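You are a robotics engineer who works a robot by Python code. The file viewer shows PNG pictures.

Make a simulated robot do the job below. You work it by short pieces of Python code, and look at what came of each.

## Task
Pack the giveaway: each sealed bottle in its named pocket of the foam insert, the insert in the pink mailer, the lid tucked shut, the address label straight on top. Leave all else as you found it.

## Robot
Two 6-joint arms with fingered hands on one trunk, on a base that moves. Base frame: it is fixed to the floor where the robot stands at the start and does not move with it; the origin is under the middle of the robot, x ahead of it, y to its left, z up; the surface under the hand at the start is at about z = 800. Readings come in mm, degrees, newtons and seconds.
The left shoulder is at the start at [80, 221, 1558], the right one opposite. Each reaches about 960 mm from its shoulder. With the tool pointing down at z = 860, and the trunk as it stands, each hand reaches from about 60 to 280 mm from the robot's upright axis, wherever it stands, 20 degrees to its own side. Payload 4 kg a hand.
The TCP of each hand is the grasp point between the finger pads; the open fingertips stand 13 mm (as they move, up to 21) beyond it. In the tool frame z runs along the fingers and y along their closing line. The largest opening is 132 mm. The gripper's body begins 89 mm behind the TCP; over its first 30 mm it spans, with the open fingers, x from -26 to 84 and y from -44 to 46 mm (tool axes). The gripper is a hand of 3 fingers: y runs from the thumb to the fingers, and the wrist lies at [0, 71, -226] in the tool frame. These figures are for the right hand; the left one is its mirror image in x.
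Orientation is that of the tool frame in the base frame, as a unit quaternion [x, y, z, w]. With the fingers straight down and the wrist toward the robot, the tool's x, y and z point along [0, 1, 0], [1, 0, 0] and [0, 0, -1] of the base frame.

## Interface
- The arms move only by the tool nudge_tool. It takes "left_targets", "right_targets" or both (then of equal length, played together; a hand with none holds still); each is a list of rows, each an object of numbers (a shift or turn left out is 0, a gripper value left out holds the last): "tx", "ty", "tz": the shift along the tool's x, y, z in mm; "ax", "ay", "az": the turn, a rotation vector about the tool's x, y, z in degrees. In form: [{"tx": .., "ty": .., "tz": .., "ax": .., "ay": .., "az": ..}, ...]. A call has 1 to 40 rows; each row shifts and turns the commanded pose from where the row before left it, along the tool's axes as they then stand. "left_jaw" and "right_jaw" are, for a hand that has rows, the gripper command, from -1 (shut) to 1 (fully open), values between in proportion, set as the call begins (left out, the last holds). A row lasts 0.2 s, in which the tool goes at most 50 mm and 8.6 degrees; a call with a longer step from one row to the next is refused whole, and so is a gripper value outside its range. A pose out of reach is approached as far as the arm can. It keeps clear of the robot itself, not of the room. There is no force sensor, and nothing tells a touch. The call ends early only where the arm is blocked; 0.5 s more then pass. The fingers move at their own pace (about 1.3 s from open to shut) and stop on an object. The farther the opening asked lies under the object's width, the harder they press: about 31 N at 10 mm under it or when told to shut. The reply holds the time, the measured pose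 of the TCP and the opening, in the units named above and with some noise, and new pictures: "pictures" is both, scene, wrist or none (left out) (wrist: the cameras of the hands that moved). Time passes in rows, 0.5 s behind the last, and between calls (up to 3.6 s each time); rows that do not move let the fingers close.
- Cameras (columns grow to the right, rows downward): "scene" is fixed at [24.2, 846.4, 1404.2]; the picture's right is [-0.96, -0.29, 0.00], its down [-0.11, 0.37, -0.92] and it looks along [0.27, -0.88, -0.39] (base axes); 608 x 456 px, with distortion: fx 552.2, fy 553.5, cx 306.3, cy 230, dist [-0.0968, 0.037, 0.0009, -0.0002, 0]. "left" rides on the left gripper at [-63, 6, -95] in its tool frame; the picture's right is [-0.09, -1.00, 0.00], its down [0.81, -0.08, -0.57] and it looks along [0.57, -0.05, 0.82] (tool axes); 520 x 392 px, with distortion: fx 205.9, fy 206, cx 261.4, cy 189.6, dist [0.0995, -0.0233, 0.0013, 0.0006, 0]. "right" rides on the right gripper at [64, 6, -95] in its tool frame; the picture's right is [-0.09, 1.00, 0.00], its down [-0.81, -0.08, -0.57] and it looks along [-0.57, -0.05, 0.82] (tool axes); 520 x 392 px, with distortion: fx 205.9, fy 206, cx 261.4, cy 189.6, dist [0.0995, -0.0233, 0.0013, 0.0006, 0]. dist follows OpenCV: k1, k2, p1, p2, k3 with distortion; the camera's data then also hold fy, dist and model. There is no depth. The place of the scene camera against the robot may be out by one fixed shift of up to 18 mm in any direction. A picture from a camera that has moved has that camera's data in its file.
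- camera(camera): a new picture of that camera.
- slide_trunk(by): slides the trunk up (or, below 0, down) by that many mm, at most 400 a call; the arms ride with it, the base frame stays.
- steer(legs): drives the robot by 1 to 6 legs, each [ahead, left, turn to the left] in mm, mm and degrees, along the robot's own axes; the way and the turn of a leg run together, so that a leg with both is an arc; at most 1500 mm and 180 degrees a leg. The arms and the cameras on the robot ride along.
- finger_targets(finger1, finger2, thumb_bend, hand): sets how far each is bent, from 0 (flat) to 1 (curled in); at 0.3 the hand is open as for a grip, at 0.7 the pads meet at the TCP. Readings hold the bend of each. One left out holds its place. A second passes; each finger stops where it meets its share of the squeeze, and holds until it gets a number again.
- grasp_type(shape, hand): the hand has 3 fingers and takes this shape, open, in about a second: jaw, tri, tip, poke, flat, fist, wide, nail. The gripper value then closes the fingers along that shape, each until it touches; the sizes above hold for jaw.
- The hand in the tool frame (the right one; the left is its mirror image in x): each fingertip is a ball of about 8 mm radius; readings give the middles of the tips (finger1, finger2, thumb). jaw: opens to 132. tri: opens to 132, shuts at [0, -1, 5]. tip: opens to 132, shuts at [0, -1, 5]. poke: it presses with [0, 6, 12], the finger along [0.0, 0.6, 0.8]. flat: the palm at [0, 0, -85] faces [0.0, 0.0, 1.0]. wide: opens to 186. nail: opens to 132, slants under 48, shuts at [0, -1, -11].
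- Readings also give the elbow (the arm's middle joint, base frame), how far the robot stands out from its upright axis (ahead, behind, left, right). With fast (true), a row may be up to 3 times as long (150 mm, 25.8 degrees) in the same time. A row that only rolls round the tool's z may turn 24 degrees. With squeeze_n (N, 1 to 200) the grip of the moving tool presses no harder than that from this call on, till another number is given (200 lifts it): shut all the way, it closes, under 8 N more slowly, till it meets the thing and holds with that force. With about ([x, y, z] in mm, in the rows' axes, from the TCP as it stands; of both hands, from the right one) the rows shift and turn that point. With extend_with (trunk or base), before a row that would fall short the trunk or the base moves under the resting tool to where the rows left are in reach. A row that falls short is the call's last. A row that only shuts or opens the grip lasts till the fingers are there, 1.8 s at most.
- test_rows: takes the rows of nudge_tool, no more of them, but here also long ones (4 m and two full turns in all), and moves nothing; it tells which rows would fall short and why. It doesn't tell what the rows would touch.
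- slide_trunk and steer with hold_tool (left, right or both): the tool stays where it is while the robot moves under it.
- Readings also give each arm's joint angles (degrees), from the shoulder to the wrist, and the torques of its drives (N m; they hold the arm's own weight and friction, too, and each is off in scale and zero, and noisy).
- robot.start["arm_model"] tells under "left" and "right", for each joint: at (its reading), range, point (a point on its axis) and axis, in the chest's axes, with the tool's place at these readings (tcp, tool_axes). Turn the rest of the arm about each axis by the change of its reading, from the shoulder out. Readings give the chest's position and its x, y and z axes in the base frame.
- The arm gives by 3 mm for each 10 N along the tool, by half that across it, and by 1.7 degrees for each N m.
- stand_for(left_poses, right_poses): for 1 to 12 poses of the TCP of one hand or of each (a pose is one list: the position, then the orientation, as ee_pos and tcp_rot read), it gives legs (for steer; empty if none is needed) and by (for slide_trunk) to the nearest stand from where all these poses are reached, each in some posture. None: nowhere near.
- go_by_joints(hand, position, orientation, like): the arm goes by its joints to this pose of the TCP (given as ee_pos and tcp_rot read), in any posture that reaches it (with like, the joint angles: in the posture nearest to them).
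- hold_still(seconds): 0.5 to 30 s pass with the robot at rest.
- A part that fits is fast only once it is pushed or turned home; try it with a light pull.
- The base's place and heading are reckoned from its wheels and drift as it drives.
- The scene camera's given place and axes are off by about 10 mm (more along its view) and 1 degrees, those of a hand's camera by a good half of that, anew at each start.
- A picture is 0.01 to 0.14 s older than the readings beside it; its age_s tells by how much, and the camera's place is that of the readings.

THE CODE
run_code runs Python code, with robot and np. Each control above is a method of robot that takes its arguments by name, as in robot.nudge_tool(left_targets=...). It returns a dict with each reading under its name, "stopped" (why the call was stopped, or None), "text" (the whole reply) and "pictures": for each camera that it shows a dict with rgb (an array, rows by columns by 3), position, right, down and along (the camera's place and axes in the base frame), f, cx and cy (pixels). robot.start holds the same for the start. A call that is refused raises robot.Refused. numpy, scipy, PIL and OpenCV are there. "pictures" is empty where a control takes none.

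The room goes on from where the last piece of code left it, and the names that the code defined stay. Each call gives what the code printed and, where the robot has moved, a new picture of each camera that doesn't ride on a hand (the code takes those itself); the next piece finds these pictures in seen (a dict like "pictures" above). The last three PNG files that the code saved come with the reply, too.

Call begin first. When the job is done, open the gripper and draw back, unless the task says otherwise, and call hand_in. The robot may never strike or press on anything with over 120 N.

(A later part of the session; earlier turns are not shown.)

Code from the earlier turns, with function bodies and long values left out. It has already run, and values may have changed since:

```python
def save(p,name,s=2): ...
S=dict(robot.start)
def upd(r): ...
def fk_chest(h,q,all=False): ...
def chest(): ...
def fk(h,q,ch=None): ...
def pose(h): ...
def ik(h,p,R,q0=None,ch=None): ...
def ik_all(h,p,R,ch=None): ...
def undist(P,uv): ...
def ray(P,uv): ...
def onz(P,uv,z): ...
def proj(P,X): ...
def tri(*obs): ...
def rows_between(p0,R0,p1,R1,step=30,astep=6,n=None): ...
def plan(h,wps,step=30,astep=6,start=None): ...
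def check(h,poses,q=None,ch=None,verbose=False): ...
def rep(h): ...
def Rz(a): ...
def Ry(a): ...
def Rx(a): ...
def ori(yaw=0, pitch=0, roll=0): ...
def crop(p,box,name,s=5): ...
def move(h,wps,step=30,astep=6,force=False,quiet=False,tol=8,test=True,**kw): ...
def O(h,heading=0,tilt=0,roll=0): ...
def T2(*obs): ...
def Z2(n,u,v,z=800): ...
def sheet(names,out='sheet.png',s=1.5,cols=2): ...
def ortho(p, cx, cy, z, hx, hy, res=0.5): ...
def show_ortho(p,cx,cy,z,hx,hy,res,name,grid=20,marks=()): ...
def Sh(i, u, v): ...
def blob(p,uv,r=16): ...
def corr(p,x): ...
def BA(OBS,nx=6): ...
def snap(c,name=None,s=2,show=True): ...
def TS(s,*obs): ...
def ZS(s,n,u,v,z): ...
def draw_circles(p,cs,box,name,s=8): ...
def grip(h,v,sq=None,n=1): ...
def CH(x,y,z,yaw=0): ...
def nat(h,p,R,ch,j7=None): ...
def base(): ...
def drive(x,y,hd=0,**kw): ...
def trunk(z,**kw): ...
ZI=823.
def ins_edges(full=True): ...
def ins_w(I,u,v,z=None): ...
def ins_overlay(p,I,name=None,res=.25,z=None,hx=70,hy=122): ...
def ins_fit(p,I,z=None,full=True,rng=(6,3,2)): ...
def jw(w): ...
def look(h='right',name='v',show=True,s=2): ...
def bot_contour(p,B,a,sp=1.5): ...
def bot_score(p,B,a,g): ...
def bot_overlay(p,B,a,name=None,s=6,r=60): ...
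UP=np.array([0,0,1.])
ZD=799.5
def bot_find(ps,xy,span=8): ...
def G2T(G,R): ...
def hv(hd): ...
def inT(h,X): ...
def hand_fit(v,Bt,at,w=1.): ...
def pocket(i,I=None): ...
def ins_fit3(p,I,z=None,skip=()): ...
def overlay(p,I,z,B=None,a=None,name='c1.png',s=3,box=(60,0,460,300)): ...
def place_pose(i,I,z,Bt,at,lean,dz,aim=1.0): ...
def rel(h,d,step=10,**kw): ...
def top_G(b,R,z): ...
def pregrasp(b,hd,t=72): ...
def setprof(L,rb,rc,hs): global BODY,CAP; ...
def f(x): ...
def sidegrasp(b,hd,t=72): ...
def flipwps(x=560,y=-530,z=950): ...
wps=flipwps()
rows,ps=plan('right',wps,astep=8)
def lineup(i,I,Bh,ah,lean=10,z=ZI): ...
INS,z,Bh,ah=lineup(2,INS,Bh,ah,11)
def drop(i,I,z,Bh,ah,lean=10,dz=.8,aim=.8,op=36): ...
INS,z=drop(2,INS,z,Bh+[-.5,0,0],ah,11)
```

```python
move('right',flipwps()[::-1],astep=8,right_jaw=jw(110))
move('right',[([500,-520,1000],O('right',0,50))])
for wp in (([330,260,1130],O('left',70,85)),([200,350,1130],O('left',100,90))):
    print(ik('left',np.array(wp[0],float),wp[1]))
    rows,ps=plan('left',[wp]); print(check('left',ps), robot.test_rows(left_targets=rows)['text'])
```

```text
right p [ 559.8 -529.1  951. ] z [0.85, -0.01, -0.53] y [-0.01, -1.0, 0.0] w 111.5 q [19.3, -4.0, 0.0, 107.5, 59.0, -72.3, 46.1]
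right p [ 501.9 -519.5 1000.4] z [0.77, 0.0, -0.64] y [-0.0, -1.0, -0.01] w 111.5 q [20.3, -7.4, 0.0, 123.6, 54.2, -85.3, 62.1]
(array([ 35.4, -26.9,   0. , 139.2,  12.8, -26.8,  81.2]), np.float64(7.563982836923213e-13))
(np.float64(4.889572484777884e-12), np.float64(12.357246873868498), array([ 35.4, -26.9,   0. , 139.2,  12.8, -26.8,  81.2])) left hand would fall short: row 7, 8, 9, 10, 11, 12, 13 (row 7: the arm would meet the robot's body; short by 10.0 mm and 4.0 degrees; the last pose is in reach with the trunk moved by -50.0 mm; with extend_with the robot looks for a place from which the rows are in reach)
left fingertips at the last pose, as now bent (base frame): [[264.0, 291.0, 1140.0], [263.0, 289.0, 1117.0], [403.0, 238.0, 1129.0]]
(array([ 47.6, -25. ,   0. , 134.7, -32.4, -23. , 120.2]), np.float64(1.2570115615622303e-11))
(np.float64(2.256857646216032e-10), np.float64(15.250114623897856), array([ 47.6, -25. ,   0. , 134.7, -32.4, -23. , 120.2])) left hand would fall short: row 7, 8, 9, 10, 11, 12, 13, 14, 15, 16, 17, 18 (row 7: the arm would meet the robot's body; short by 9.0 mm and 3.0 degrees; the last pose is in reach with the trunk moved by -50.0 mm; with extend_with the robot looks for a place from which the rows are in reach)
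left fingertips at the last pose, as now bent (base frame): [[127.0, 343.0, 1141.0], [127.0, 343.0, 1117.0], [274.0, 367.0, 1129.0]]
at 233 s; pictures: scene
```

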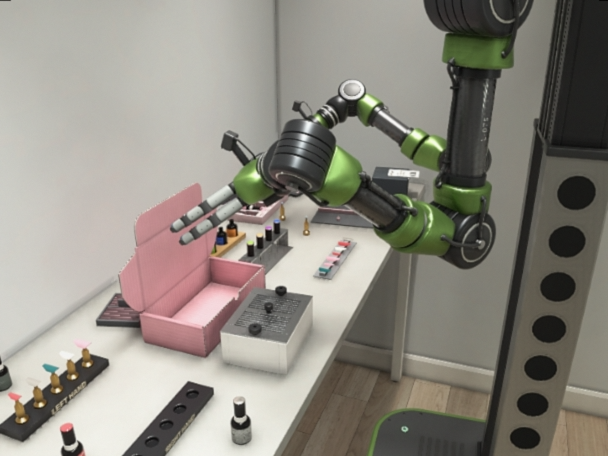

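```python
move('left',[([400,300,1120],O('left',45,75)),([220,480,1130],O('left',100,100))]); look('left','v1');
```

```text
left p [ 221.4  481.7 1129.5] z [-0.17, 0.97, 0.17] y [-0.99, -0.17, 0.0] w 131.7 q [61.5, -6.8, 0.0, 113.5, 14.9, -9.4, 69.3]
at 238 s; pictures: scene, v1.png
```

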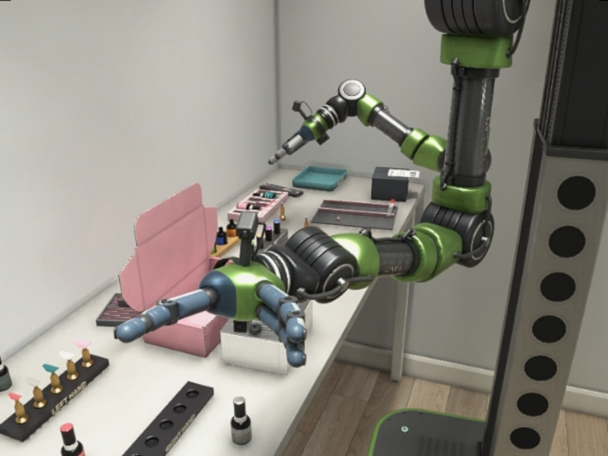

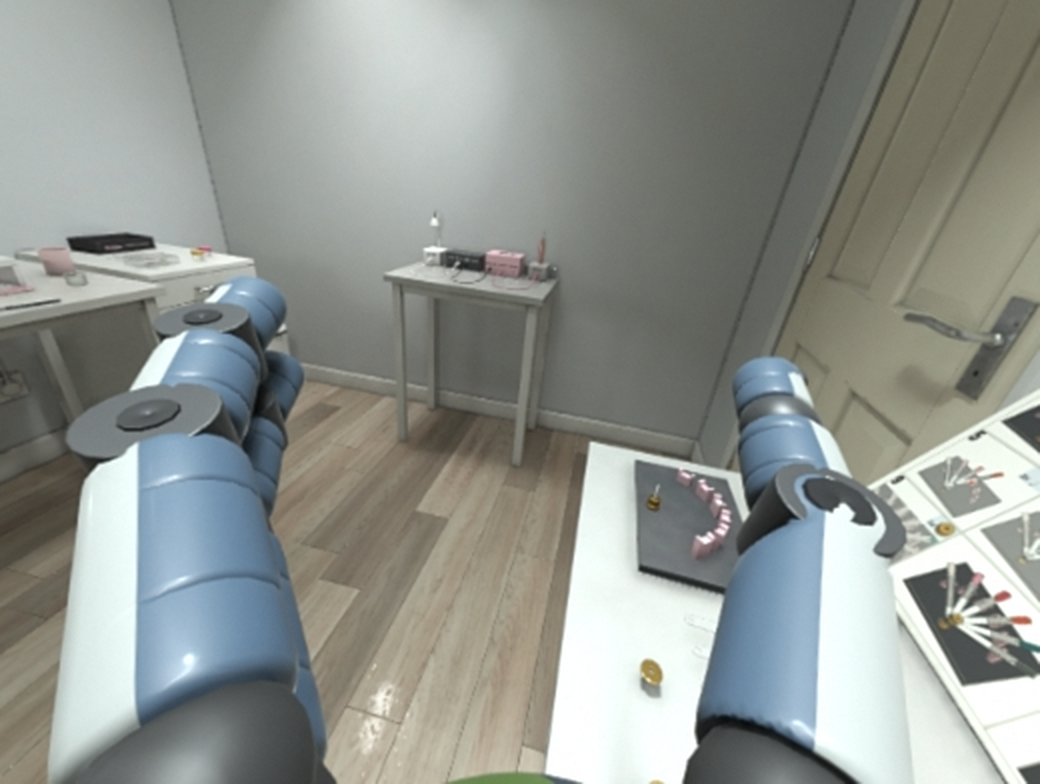

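```python
move('left',[([270,330,1120],O('left',45,72))])
R=O('right',5,72); print(nat('right',G2T([301,282,820],R),R,CH(-220,600,1405)))
drive(-220,-200); drive(-220,600); rep('right'); rep('left')
v=look(name='v2'); b=bot_find([v],[301,282],20); print(b); bot_overlay(v,np.r_[b,ZD],UP,'c1.png',5,80);
```

```text
left p [ 269.4  331.2 1119.8] z [0.67, 0.67, -0.31] y [-0.71, 0.71, 0.0] w 131.7 q [82.1, -10.6, 0.0, 134.9, 72.2, -88.7, 47.7]
(array([ 39.2,  -8.6,   0. ,  81.1,  78. , -81.9,  -4.1]), np.float64(4.684192328857509e-13))
base [-215.6 -198.7    0.4] None [-216.7, -199.2, 1404.6]
base [-206.3  616.1   -0.4] None [-207.8, 617.5, 1404.3]
right p [336.7 356.7 999.7] z [0.77, -0.01, -0.64] y [-0.01, -1.0, -0.0] w 111.5 q [20.3, -7.5, 0.0, 123.7, 54.2, -85.3, 62.1]
left p [ 114.  1206.  1117.1] z [0.68, 0.67, -0.31] y [-0.7, 0.71, -0.0] w 131.7 q [82.2, -10.9, 0.0, 134.9, 72.5, -88.5, 47.3]
[304.4 277. ]
at 248 s; pictures: scene, v2.png, c1.png
```

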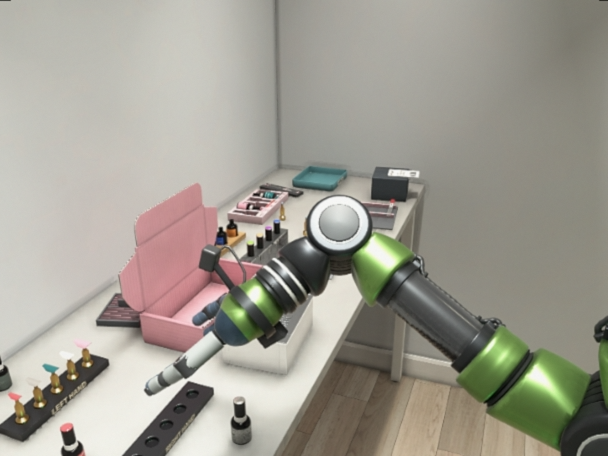

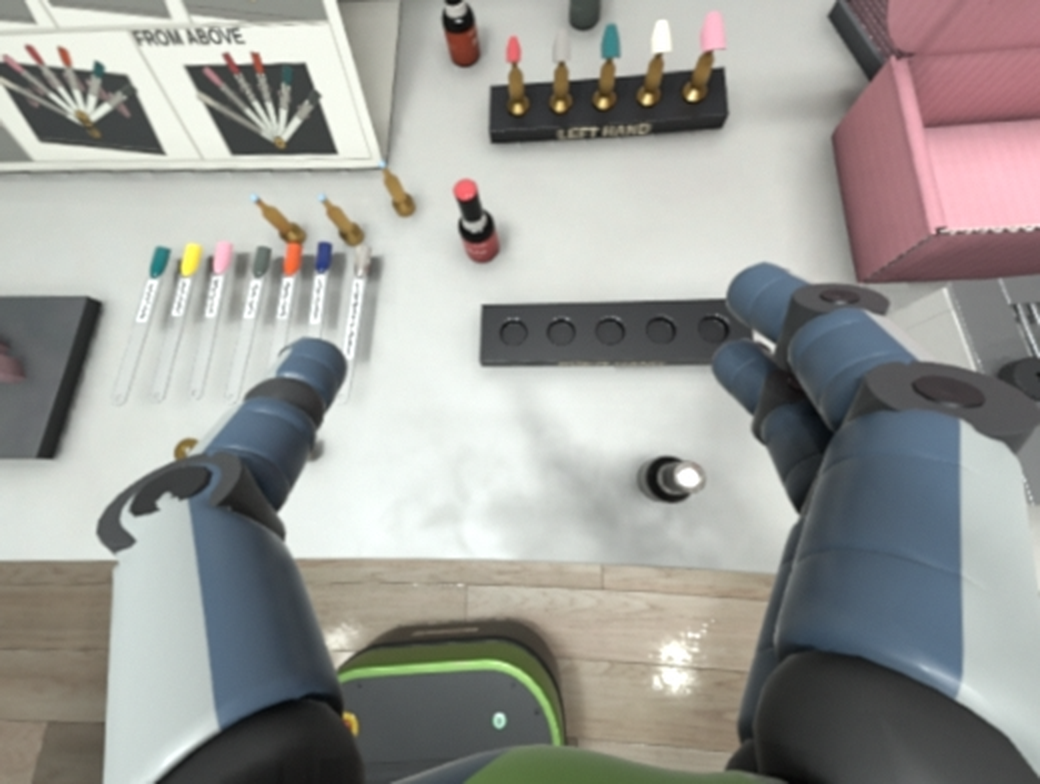

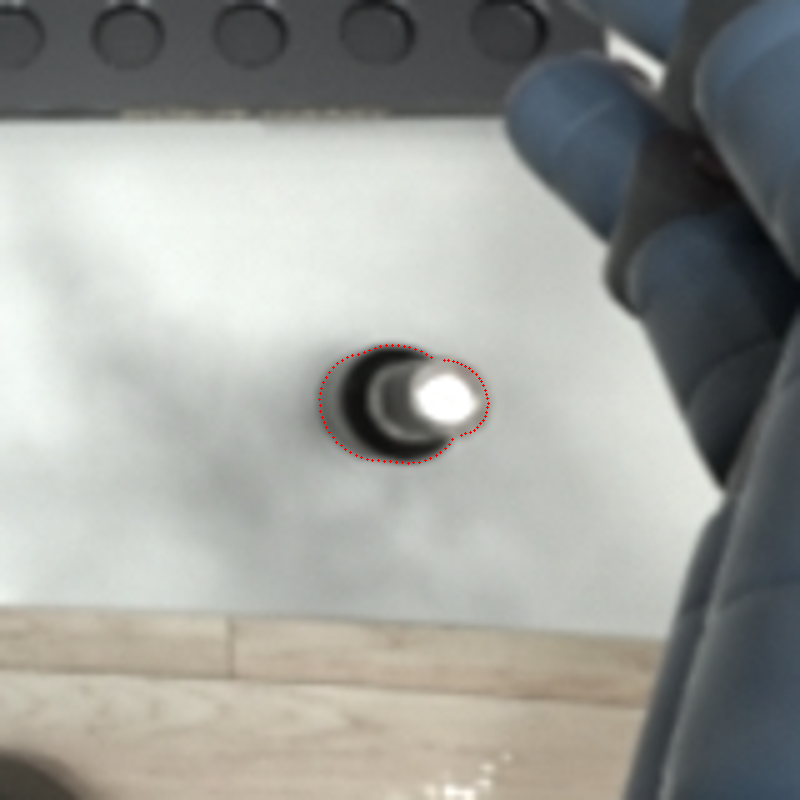

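```python
hd=5; b=pregrasp(b,hd)
```

```text
right p [255.4 269.9 889.2] z [0.91, 0.08, -0.4] y [0.09, -1.0, -0.0] w 56.0 q [48.5, -14.7, 0.0, 102.3, 71.8, -95.4, 11.6]
right p [274.8 273.  831.9] z [0.95, 0.08, -0.31] y [0.08, -1.0, 0.0] w 56.7 q [46.3, -10.8, 0.0, 85.4, 76.0, -88.9, -3.7]
[304.8 276.5]
at 252 s; pictures: scene, v1.png, c1.png
```

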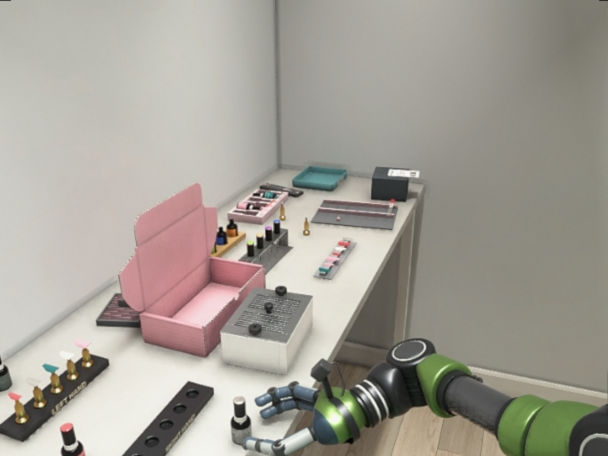

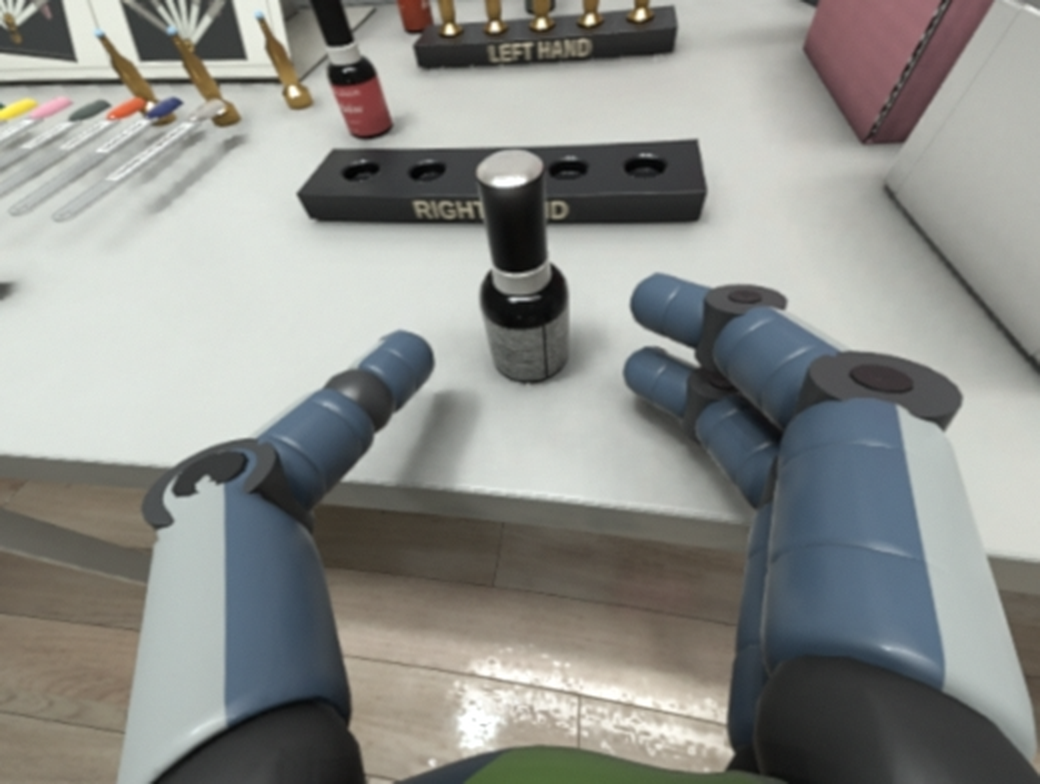

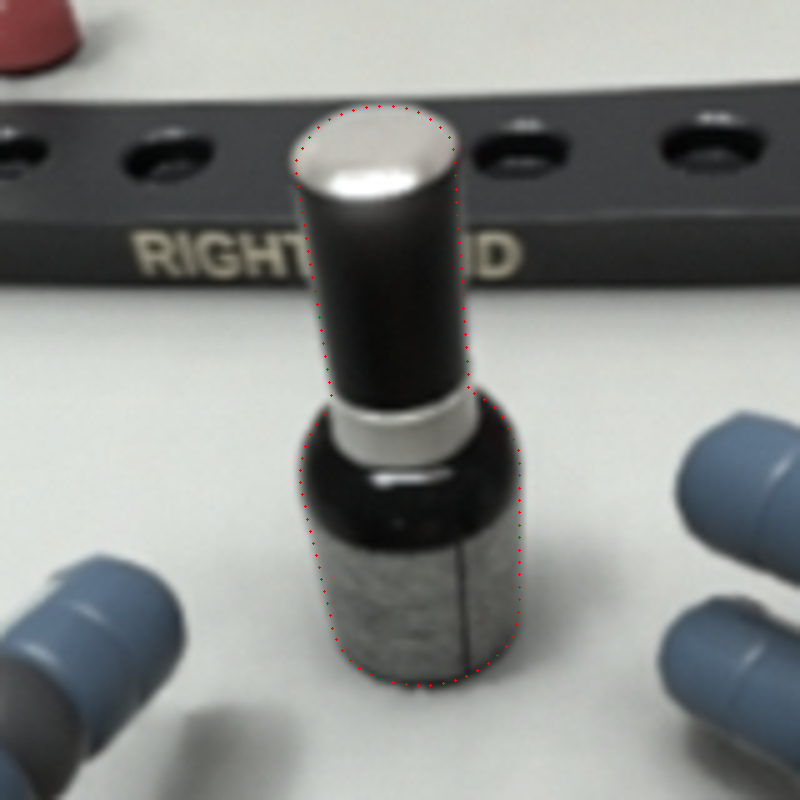

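```python
Bh,ah=sidegrasp(b,hd)
def carry_pose(z=1000):
    bb=base(); return ([bb[0]+545,bb[1]-260,z],O('right',0,55))
move('right',[carry_pose()]); print(S['right_grip_width'])
drive(-210,-260); drive(-20,-270); rep('right'); v=look(name='v2'); INS=ins_fit(v,INS,rng=(20,3)); print(INS); ins_overlay(v,INS,'o.png');
```

```text
right p [301.1 276.6 820.8] z [0.95, 0.08, -0.31] y [0.08, -1.0, 0.0] w 56.7 q [42.4, -7.8, 0.0, 80.8, 77.2, -84.9, -4.4]
38.4 24.5 [[12.2, 20.8, 5.5], [-12.6, 22.5, 5.2], [0.3, -20.9, 4.4]]
in hand [-20.4   0.8   9.4]
right p [299.6 275.9 909.4] z [0.95, 0.08, -0.31] y [0.08, -1.0, 0.0] w 25.7 q [42.6, -11.7, 0.0, 99.8, 76.2, -88.7, 10.4]
in-hand change [ 0.6  0.4 -1.3  1.3  0.8] score 9.0
[[12.2, 20.8, 5.5], [-12.0, 21.0, 4.4], [0.7, -20.2, 3.2]]
right p [ 339.2  357.7 1000.4] z [0.82, 0.01, -0.57] y [0.01, -1.0, -0.0] w 25.5 q [20.9, -9.6, 0.0, 122.9, 57.1, -81.4, 55.0]
25.5
base [-216.3 -252.9   -0.8] None [-218.7, -253.3, 1404.6]
base [ -22.  -272.5   -0.2] None [-23.9, -269.1, 1405.2]
right p [ 525.2 -527.8  999.8] z [0.82, 0.0, -0.57] y [0.0, -1.0, -0.0] w 25.5 q [20.8, -9.8, 0.0, 123.1, 56.9, -81.0, 55.3]
[ 596.4 -602.4   -2.3]
at 268 s; pictures: scene, c1.png, v2.png, o.png
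```

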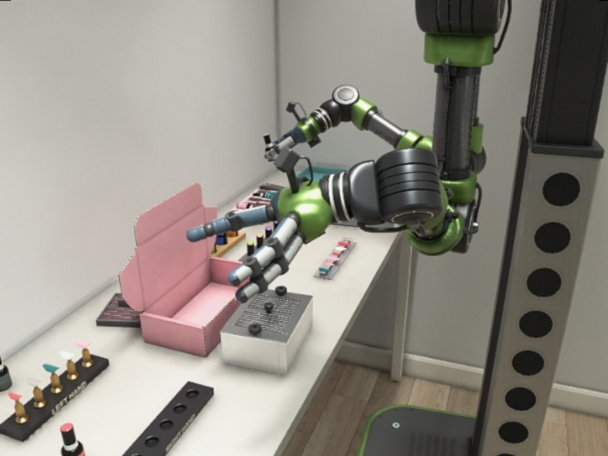

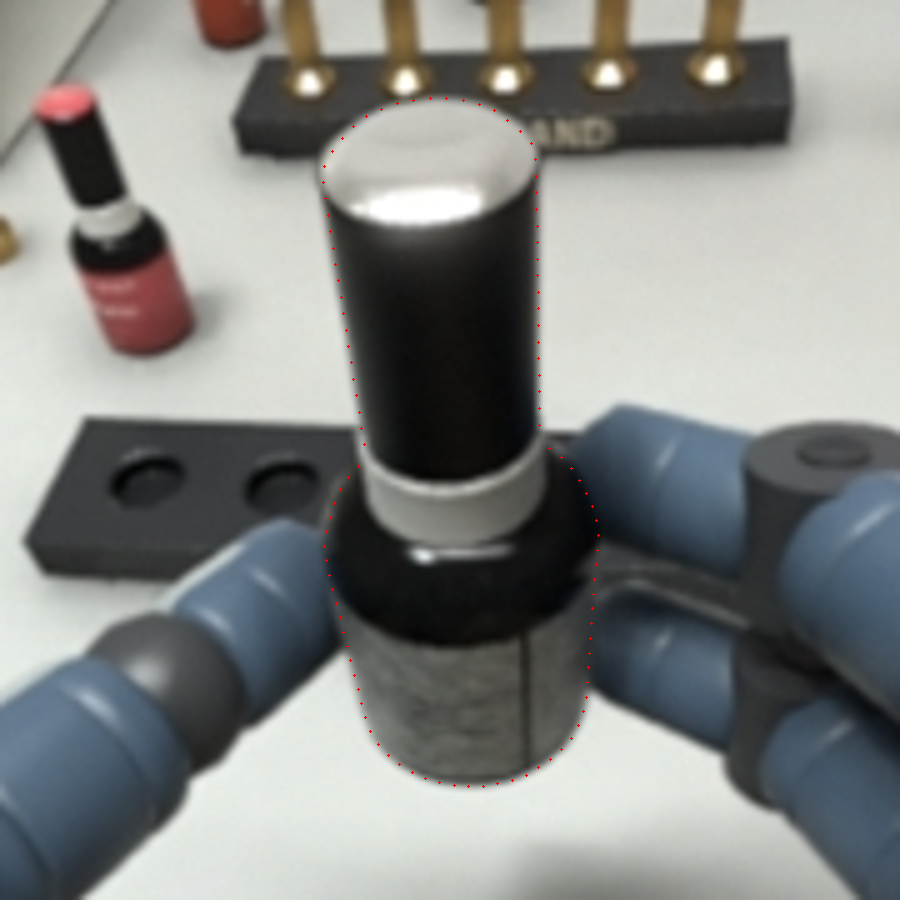

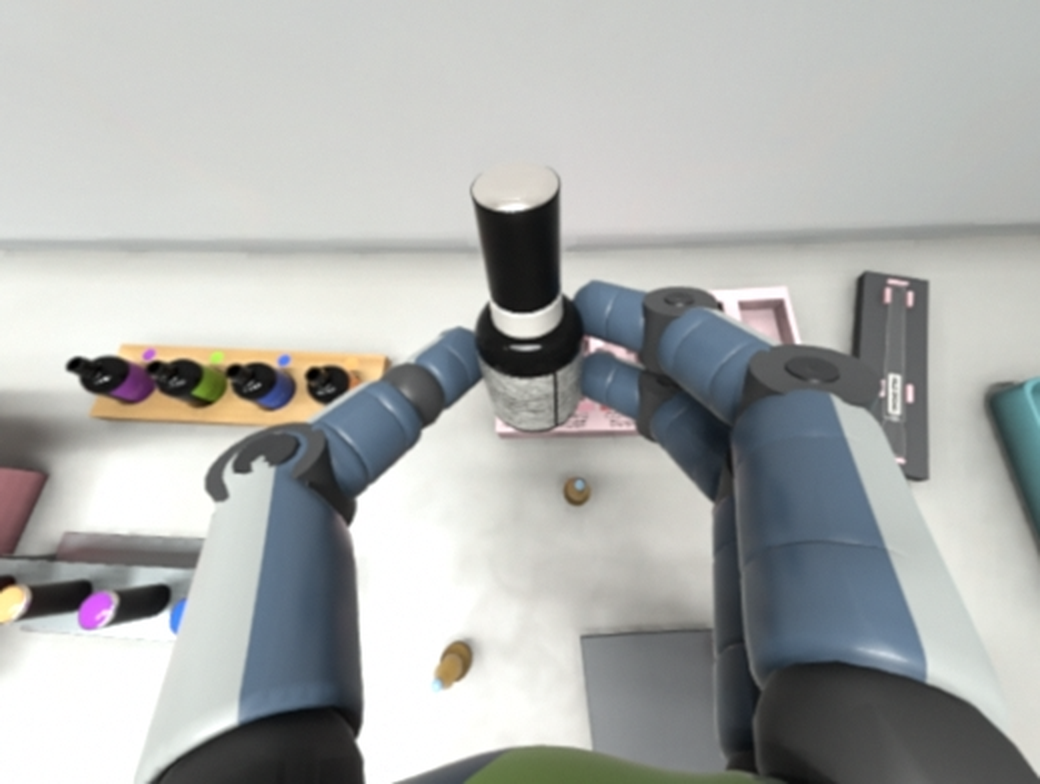

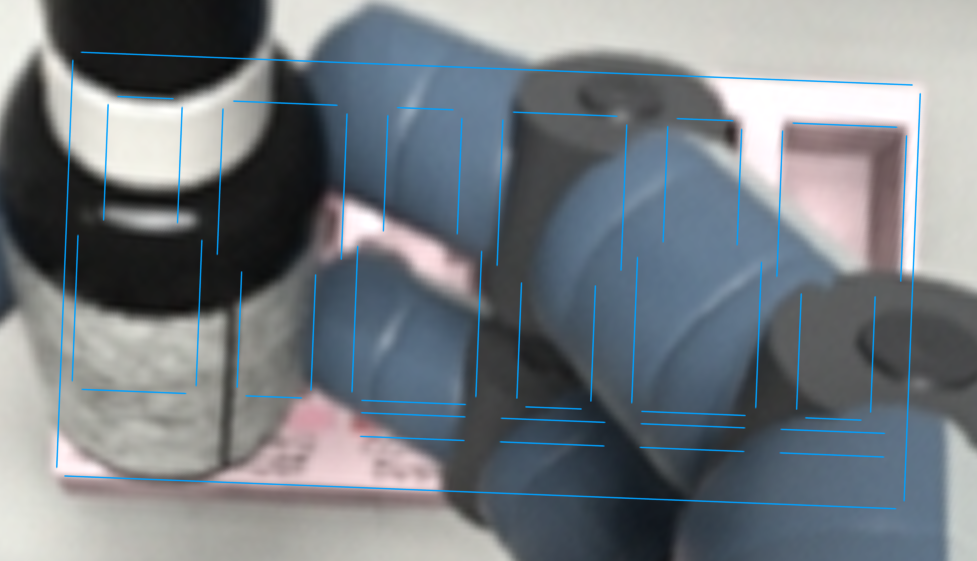

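```python
move('right',[([550,-530,920],O('right',0,20))]); v=look(name='v2',show=False); INS=ins_fit(v,INS,rng=(8,2.5)); print(INS)
INS,z,B2,a2=lineup(1,INS,Bh,ah,10)
```

```text
right p [ 550.5 -529.3  921.5] z [0.34, 0.0, -0.94] y [0.0, -1.0, 0.0] w 25.5 q [14.7, 9.4, 0.0, 102.7, 44.6, -100.8, 81.1]
[ 594.4 -601.1   -1.9]
right p [ 586.1 -512.4  869.9] z [-0.18, 0.0, -0.98] y [-0.02, -1.0, -0.0] w 24.4 q [9.2, 32.3, 0.0, 61.5, 40.0, -106.2, 92.8]
insert [594.47, -602.76, -2.11, 821.85] 6.34
right p [ 588.5 -511.7  847.7] z [-0.17, 0.0, -0.99] y [-0.03, -1.0, 0.0] w 24.7 q [9.1, 32.7, 0.0, 57.2, 39.1, -102.2, 90.2]
insert [594.58, -601.39, -2.2, 821.83] 5.01
in-hand change [ 1.  -1.1  2.2 -0.6 -0.8] score 7.4
[-18.7   0.1  10.5] [0.946, 0.001, -0.324] to go [ -0.5  -1.7 -10.1]
at 274 s; pictures: scene, c1.png
```

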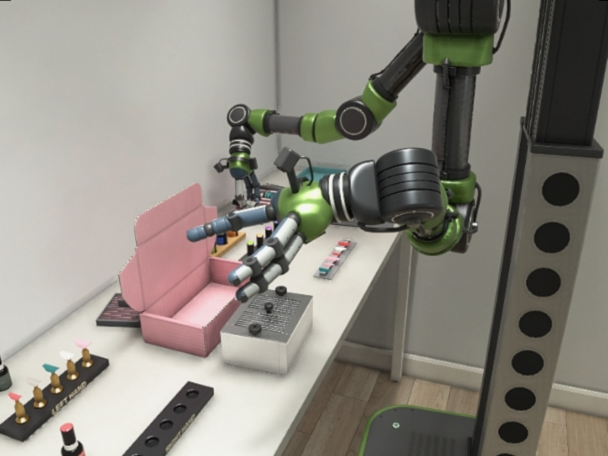

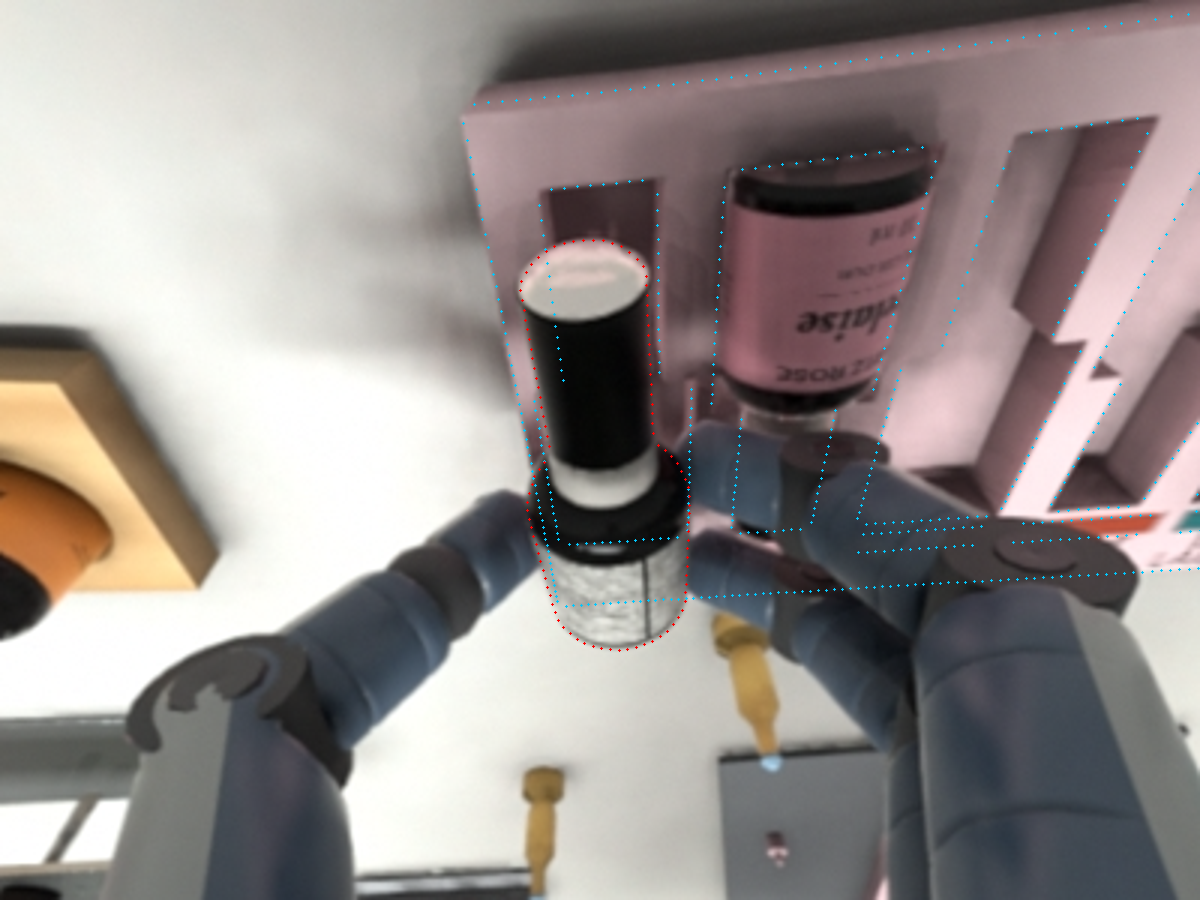

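```python
INS,z=drop(1,INS,z,B2+[-.5,0,0],a2,10,dz=2.5)
```

```text
right p [ 589.5 -515.3  839.4] z [-0.17, 0.01, -0.98] y [-0.03, -1.0, -0.01] w 24.7 q [9.6, 33.0, 0.0, 55.4, 39.3, -101.3, 89.4]
insert [595.53, -602.26, -2.24, 821.55] 4.92
last [ 0.   1.  -0.3]
33.7
right p [ 596.1 -514.1  873.5] z [-0.17, 0.01, -0.99] y [-0.03, -1.0, -0.01] w 33.3 q [9.4, 33.5, 0.0, 60.2, 40.2, -105.1, 92.9]
at 280 s; pictures: scene, v1.png, v2.png
```

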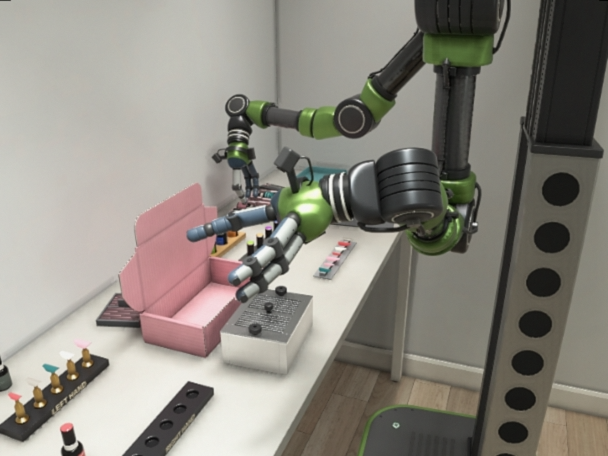

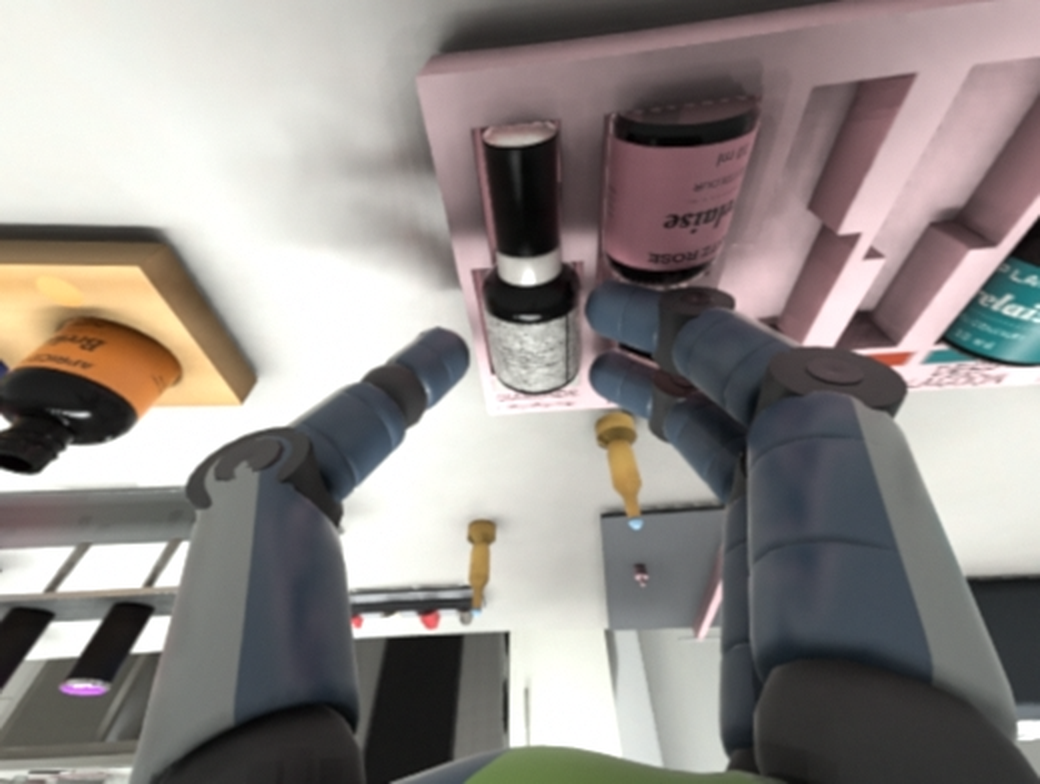

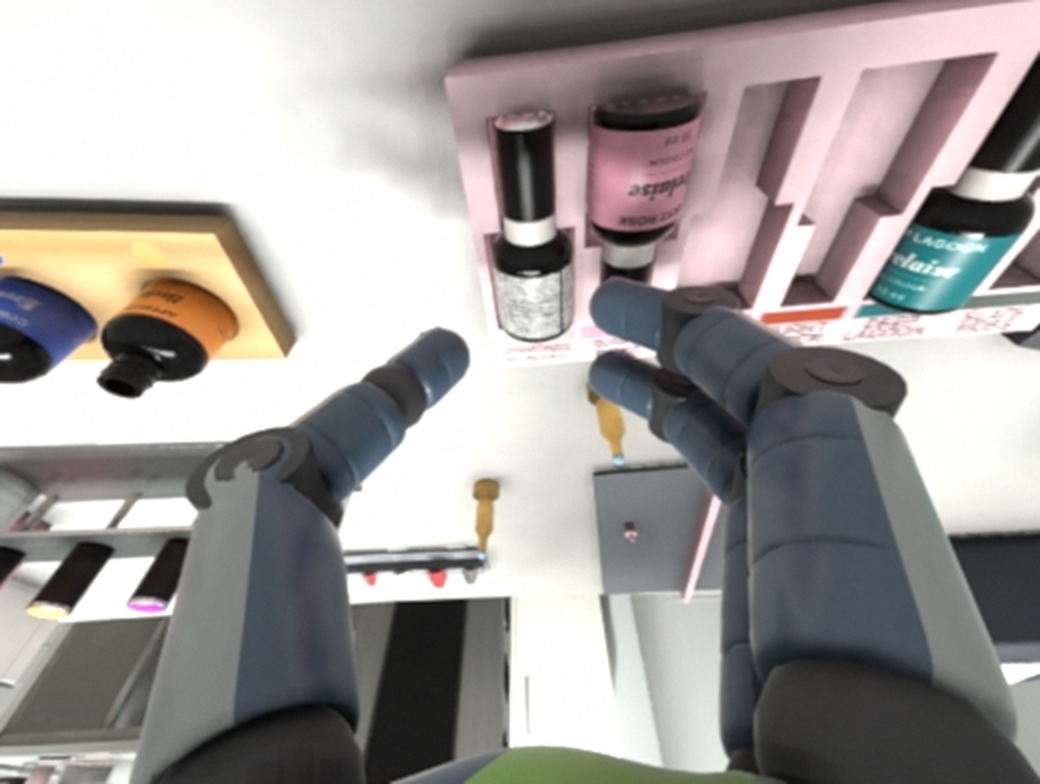

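```python
move('right',[([560,-530,930],O('right',0,20))],right_jaw=jw(100)); move('right',[carry_pose()])
drive(-150,-270); drive(-150,620); drive(-50,620); rep('right')
v=look(name='v2'); b=bot_find([v],[498,399],20); print(b); bot_overlay(v,np.r_[b,ZD],UP,'c1.png',5,80);
```

```text
right p [ 558.6 -530.1  932.3] z [0.34, -0.0, -0.94] y [-0.0, -1.0, 0.0] w 100.3 q [14.3, 11.2, 0.0, 102.1, 44.4, -101.4, 82.2]
right p [ 524.9 -532.9  999. ] z [0.82, 0.0, -0.57] y [0.0, -1.0, 0.0] w 100.3 q [21.6, -9.5, 0.0, 122.7, 56.9, -81.6, 55.1]
base [-156.7 -270.2    0.1] None [-154.2, -268.0, 1404.7]
base [-145.5  625.4   -1.5] None [-144.2, 627.8, 1404.7]
base [-51.7 624.   -0.2] None [-48.9, 623.7, 1404.2]
right p [498.7 361.8 999.1] z [0.82, 0.0, -0.57] y [0.0, -1.0, 0.0] w 100.3 q [21.5, -9.6, 0.0, 122.8, 56.9, -81.6, 55.2]
[500.5 392.2]
at 294 s; pictures: scene, v2.png, c1.png
```

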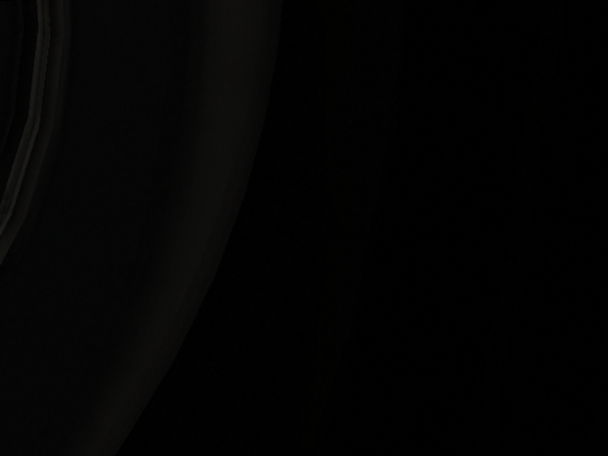

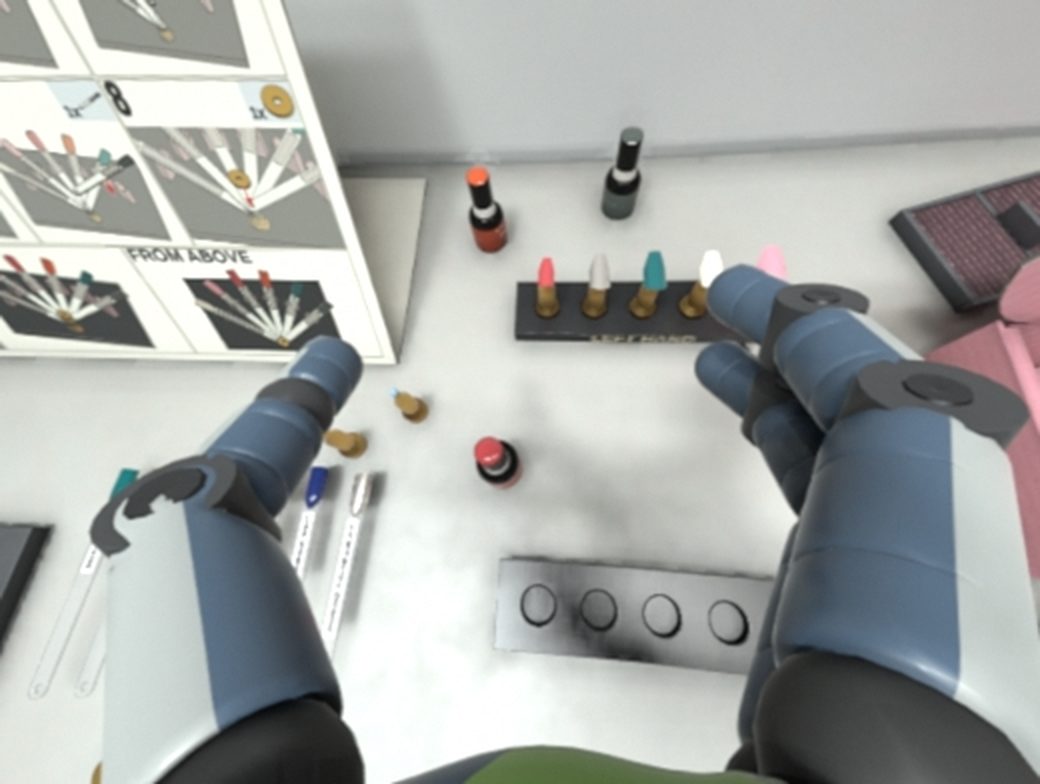

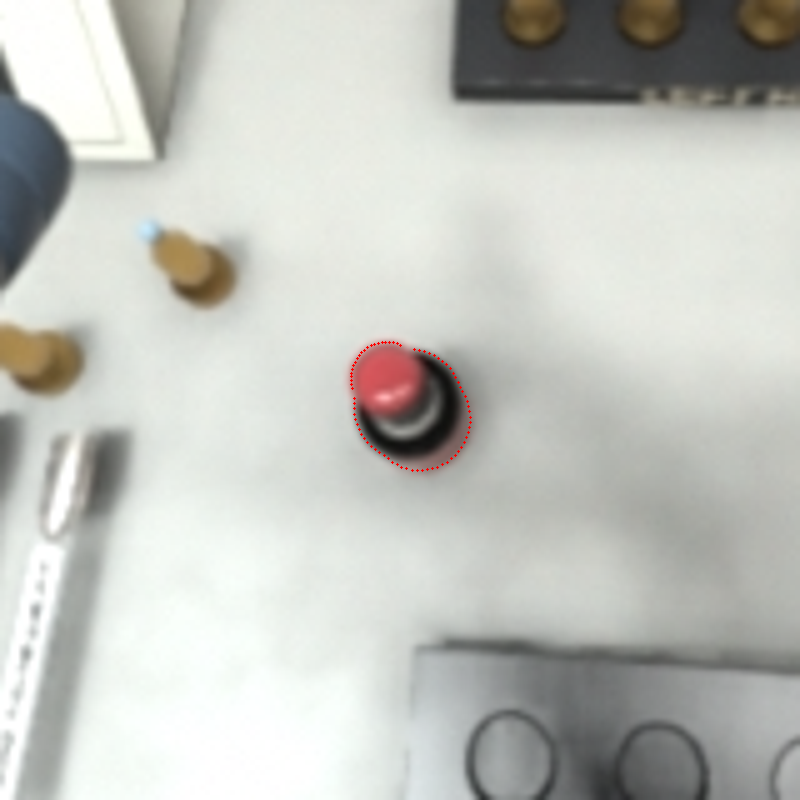

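```python
def tophover(b,hd):
    R=O('right',hd,0)
    move('right',[(np.r_[b,895],R)],right_jaw=jw(54)); v=look(name='v1',show=False)
    b=bot_find([v],b,7); print(b)
    move('right',[(top_G(b,R,858),R)],step=15); v=look(name='v2')
    b=bot_find([v],b,3); print(b); bot_overlay(v,np.r_[b,ZD],UP,'c1.png',5,80); return b
def topgrasp(b,hd,zG=822,up=75):
    R=O('right',hd,0)
    move('right',[(top_G(b,R,zG),R)],step=10)
    print(grip('right',jw(40)),grip('right',-1,sq=7),S['right_fingertips']); zg=pose('right')[0][2]
    rel('right',[0,0,25],8,squeeze_n=10); rel('right',[0,0,up-25],20); look(name='v1'); return zg
move('right',[([490,385,930],O('right',0,25))])
b=tophover(b,0)
zg=topgrasp(b,0)
```

```text
right p [488.4 384.9 930.9] z [0.42, -0.0, -0.91] y [-0.0, -1.0, 0.0] w 100.3 q [13.6, 1.2, 0.0, 113.0, 44.9, -97.8, 80.3]
right p [503.2 391.2 895.4] z [0.01, -0.0, -1.0] y [0.0, -1.0, 0.0] w 53.8 q [9.8, 15.9, 0.0, 91.7, 42.2, -109.5, 93.8]
[497.7 393. ]
right p [497.4 394.5 863.6] z [0.0, 0.0, -1.0] y [-0.0, -1.0, -0.0] w 53.7 q [9.5, 14.3, 0.0, 88.3, 41.4, -105.7, 91.0]
[497.7 393.3]
right p [496.6 395.9 825.3] z [-0.0, 0.0, -1.0] y [-0.0, -1.0, 0.0] w 53.7 q [9.2, 14.1, 0.0, 82.6, 40.0, -101.0, 87.3]
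41.2 23.9 [[11.8, 18.2, 5.2], [-12.1, 19.0, 5.2], [-0.5, -20.9, 4.0]]
right p [498.  397.5 850.3] z [0.0, -0.0, -1.0] y [-0.0, -1.0, 0.0] w 23.9 q [9.1, 14.3, 0.0, 86.4, 40.6, -104.0, 90.0]
right p [496.8 395.7 901.1] z [0.0, -0.0, -1.0] y [-0.0, -1.0, 0.0] w 23.9 q [9.2, 15.2, 0.0, 93.6, 42.3, -110.2, 95.5]
at 307 s; pictures: scene, v2.png, c1.png, v1.png
```

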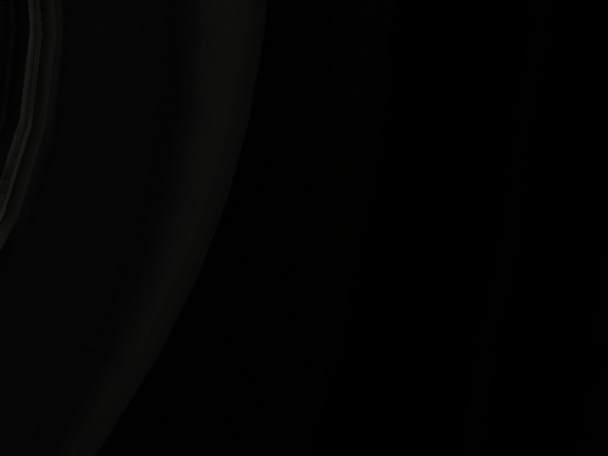

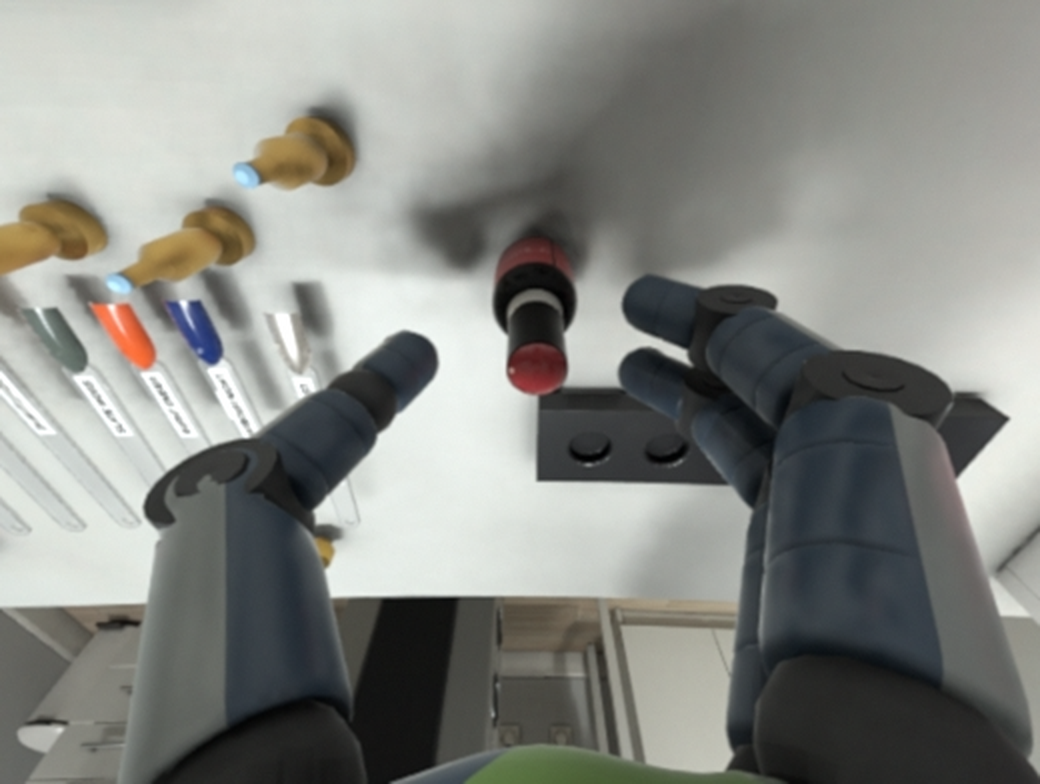

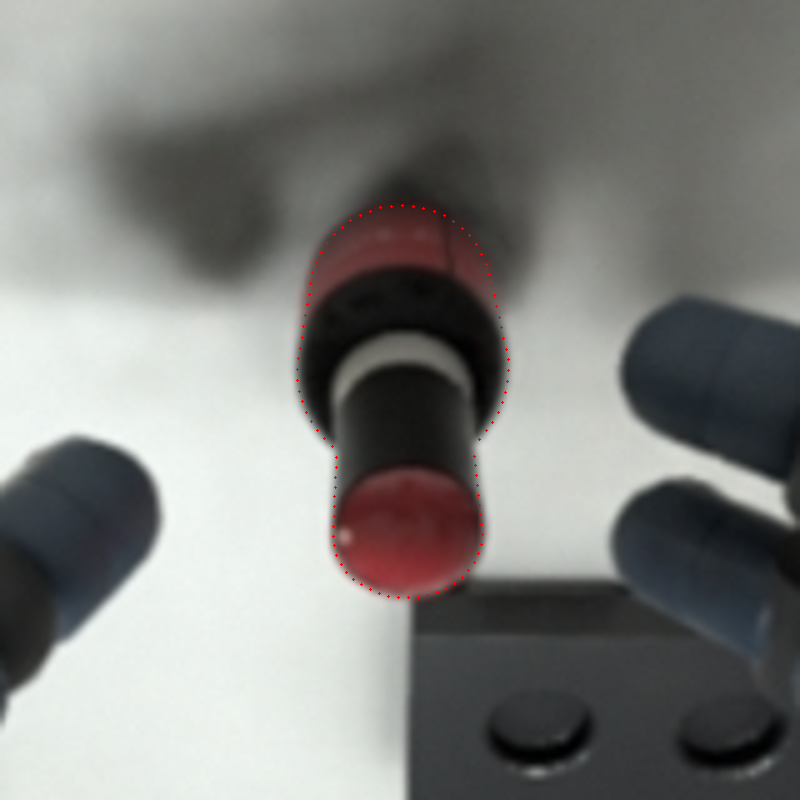

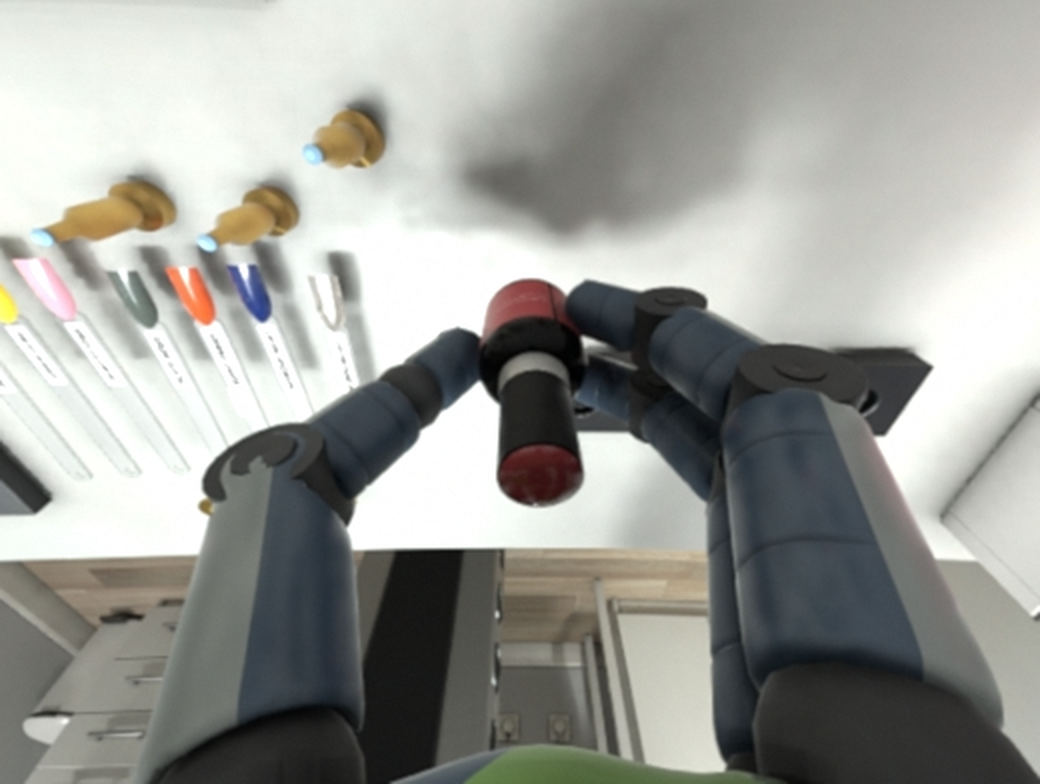

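```python
def carry_top():
    bb=base(); move('right',[([bb[0]+540,bb[1]-260,975],O('right',-35,14))])
    drive(-170,bb[1]); drive(-170,-265); drive(-45,-265); rep('right')
    global INS
    move('right',[([520,-610,925],O('right',-20,22))]); v=look(name='v2'); INS=ins_fit(v,INS,rng=(22,3)); print(INS); ins_overlay(v,INS,'o.png')
carry_top()
```

```text
right p [489.4 364.6 975.9] z [0.2, -0.14, -0.97] y [-0.57, -0.82, 0.0] w 23.9 q [9.7, 5.5, 0.0, 118.4, 30.2, -92.8, 120.1]
base [-169.1  625.2   -0. ] None [-163.8, 622.3, 1405.4]
base [-165.5 -267.8   -0.4] None [-163.9, -267.8, 1405.0]
base [ -45.5 -264.4   -0.2] None [-43.6, -266.4, 1404.7]
right p [ 494.5 -522.3  975.2] z [0.2, -0.14, -0.97] y [-0.57, -0.82, 0.0] w 22.5 q [9.7, 5.3, 0.0, 118.5, 30.1, -92.8, 120.0]
right p [ 520.6 -610.8  924.6] z [0.36, -0.12, -0.93] y [-0.34, -0.94, -0.01] w 22.5 q [23.4, 6.8, 0.0, 106.0, 41.5, -92.4, 88.1]
[ 572.5 -620.8   -4.6]
at 320 s; pictures: scene, v2.png, o.png
```

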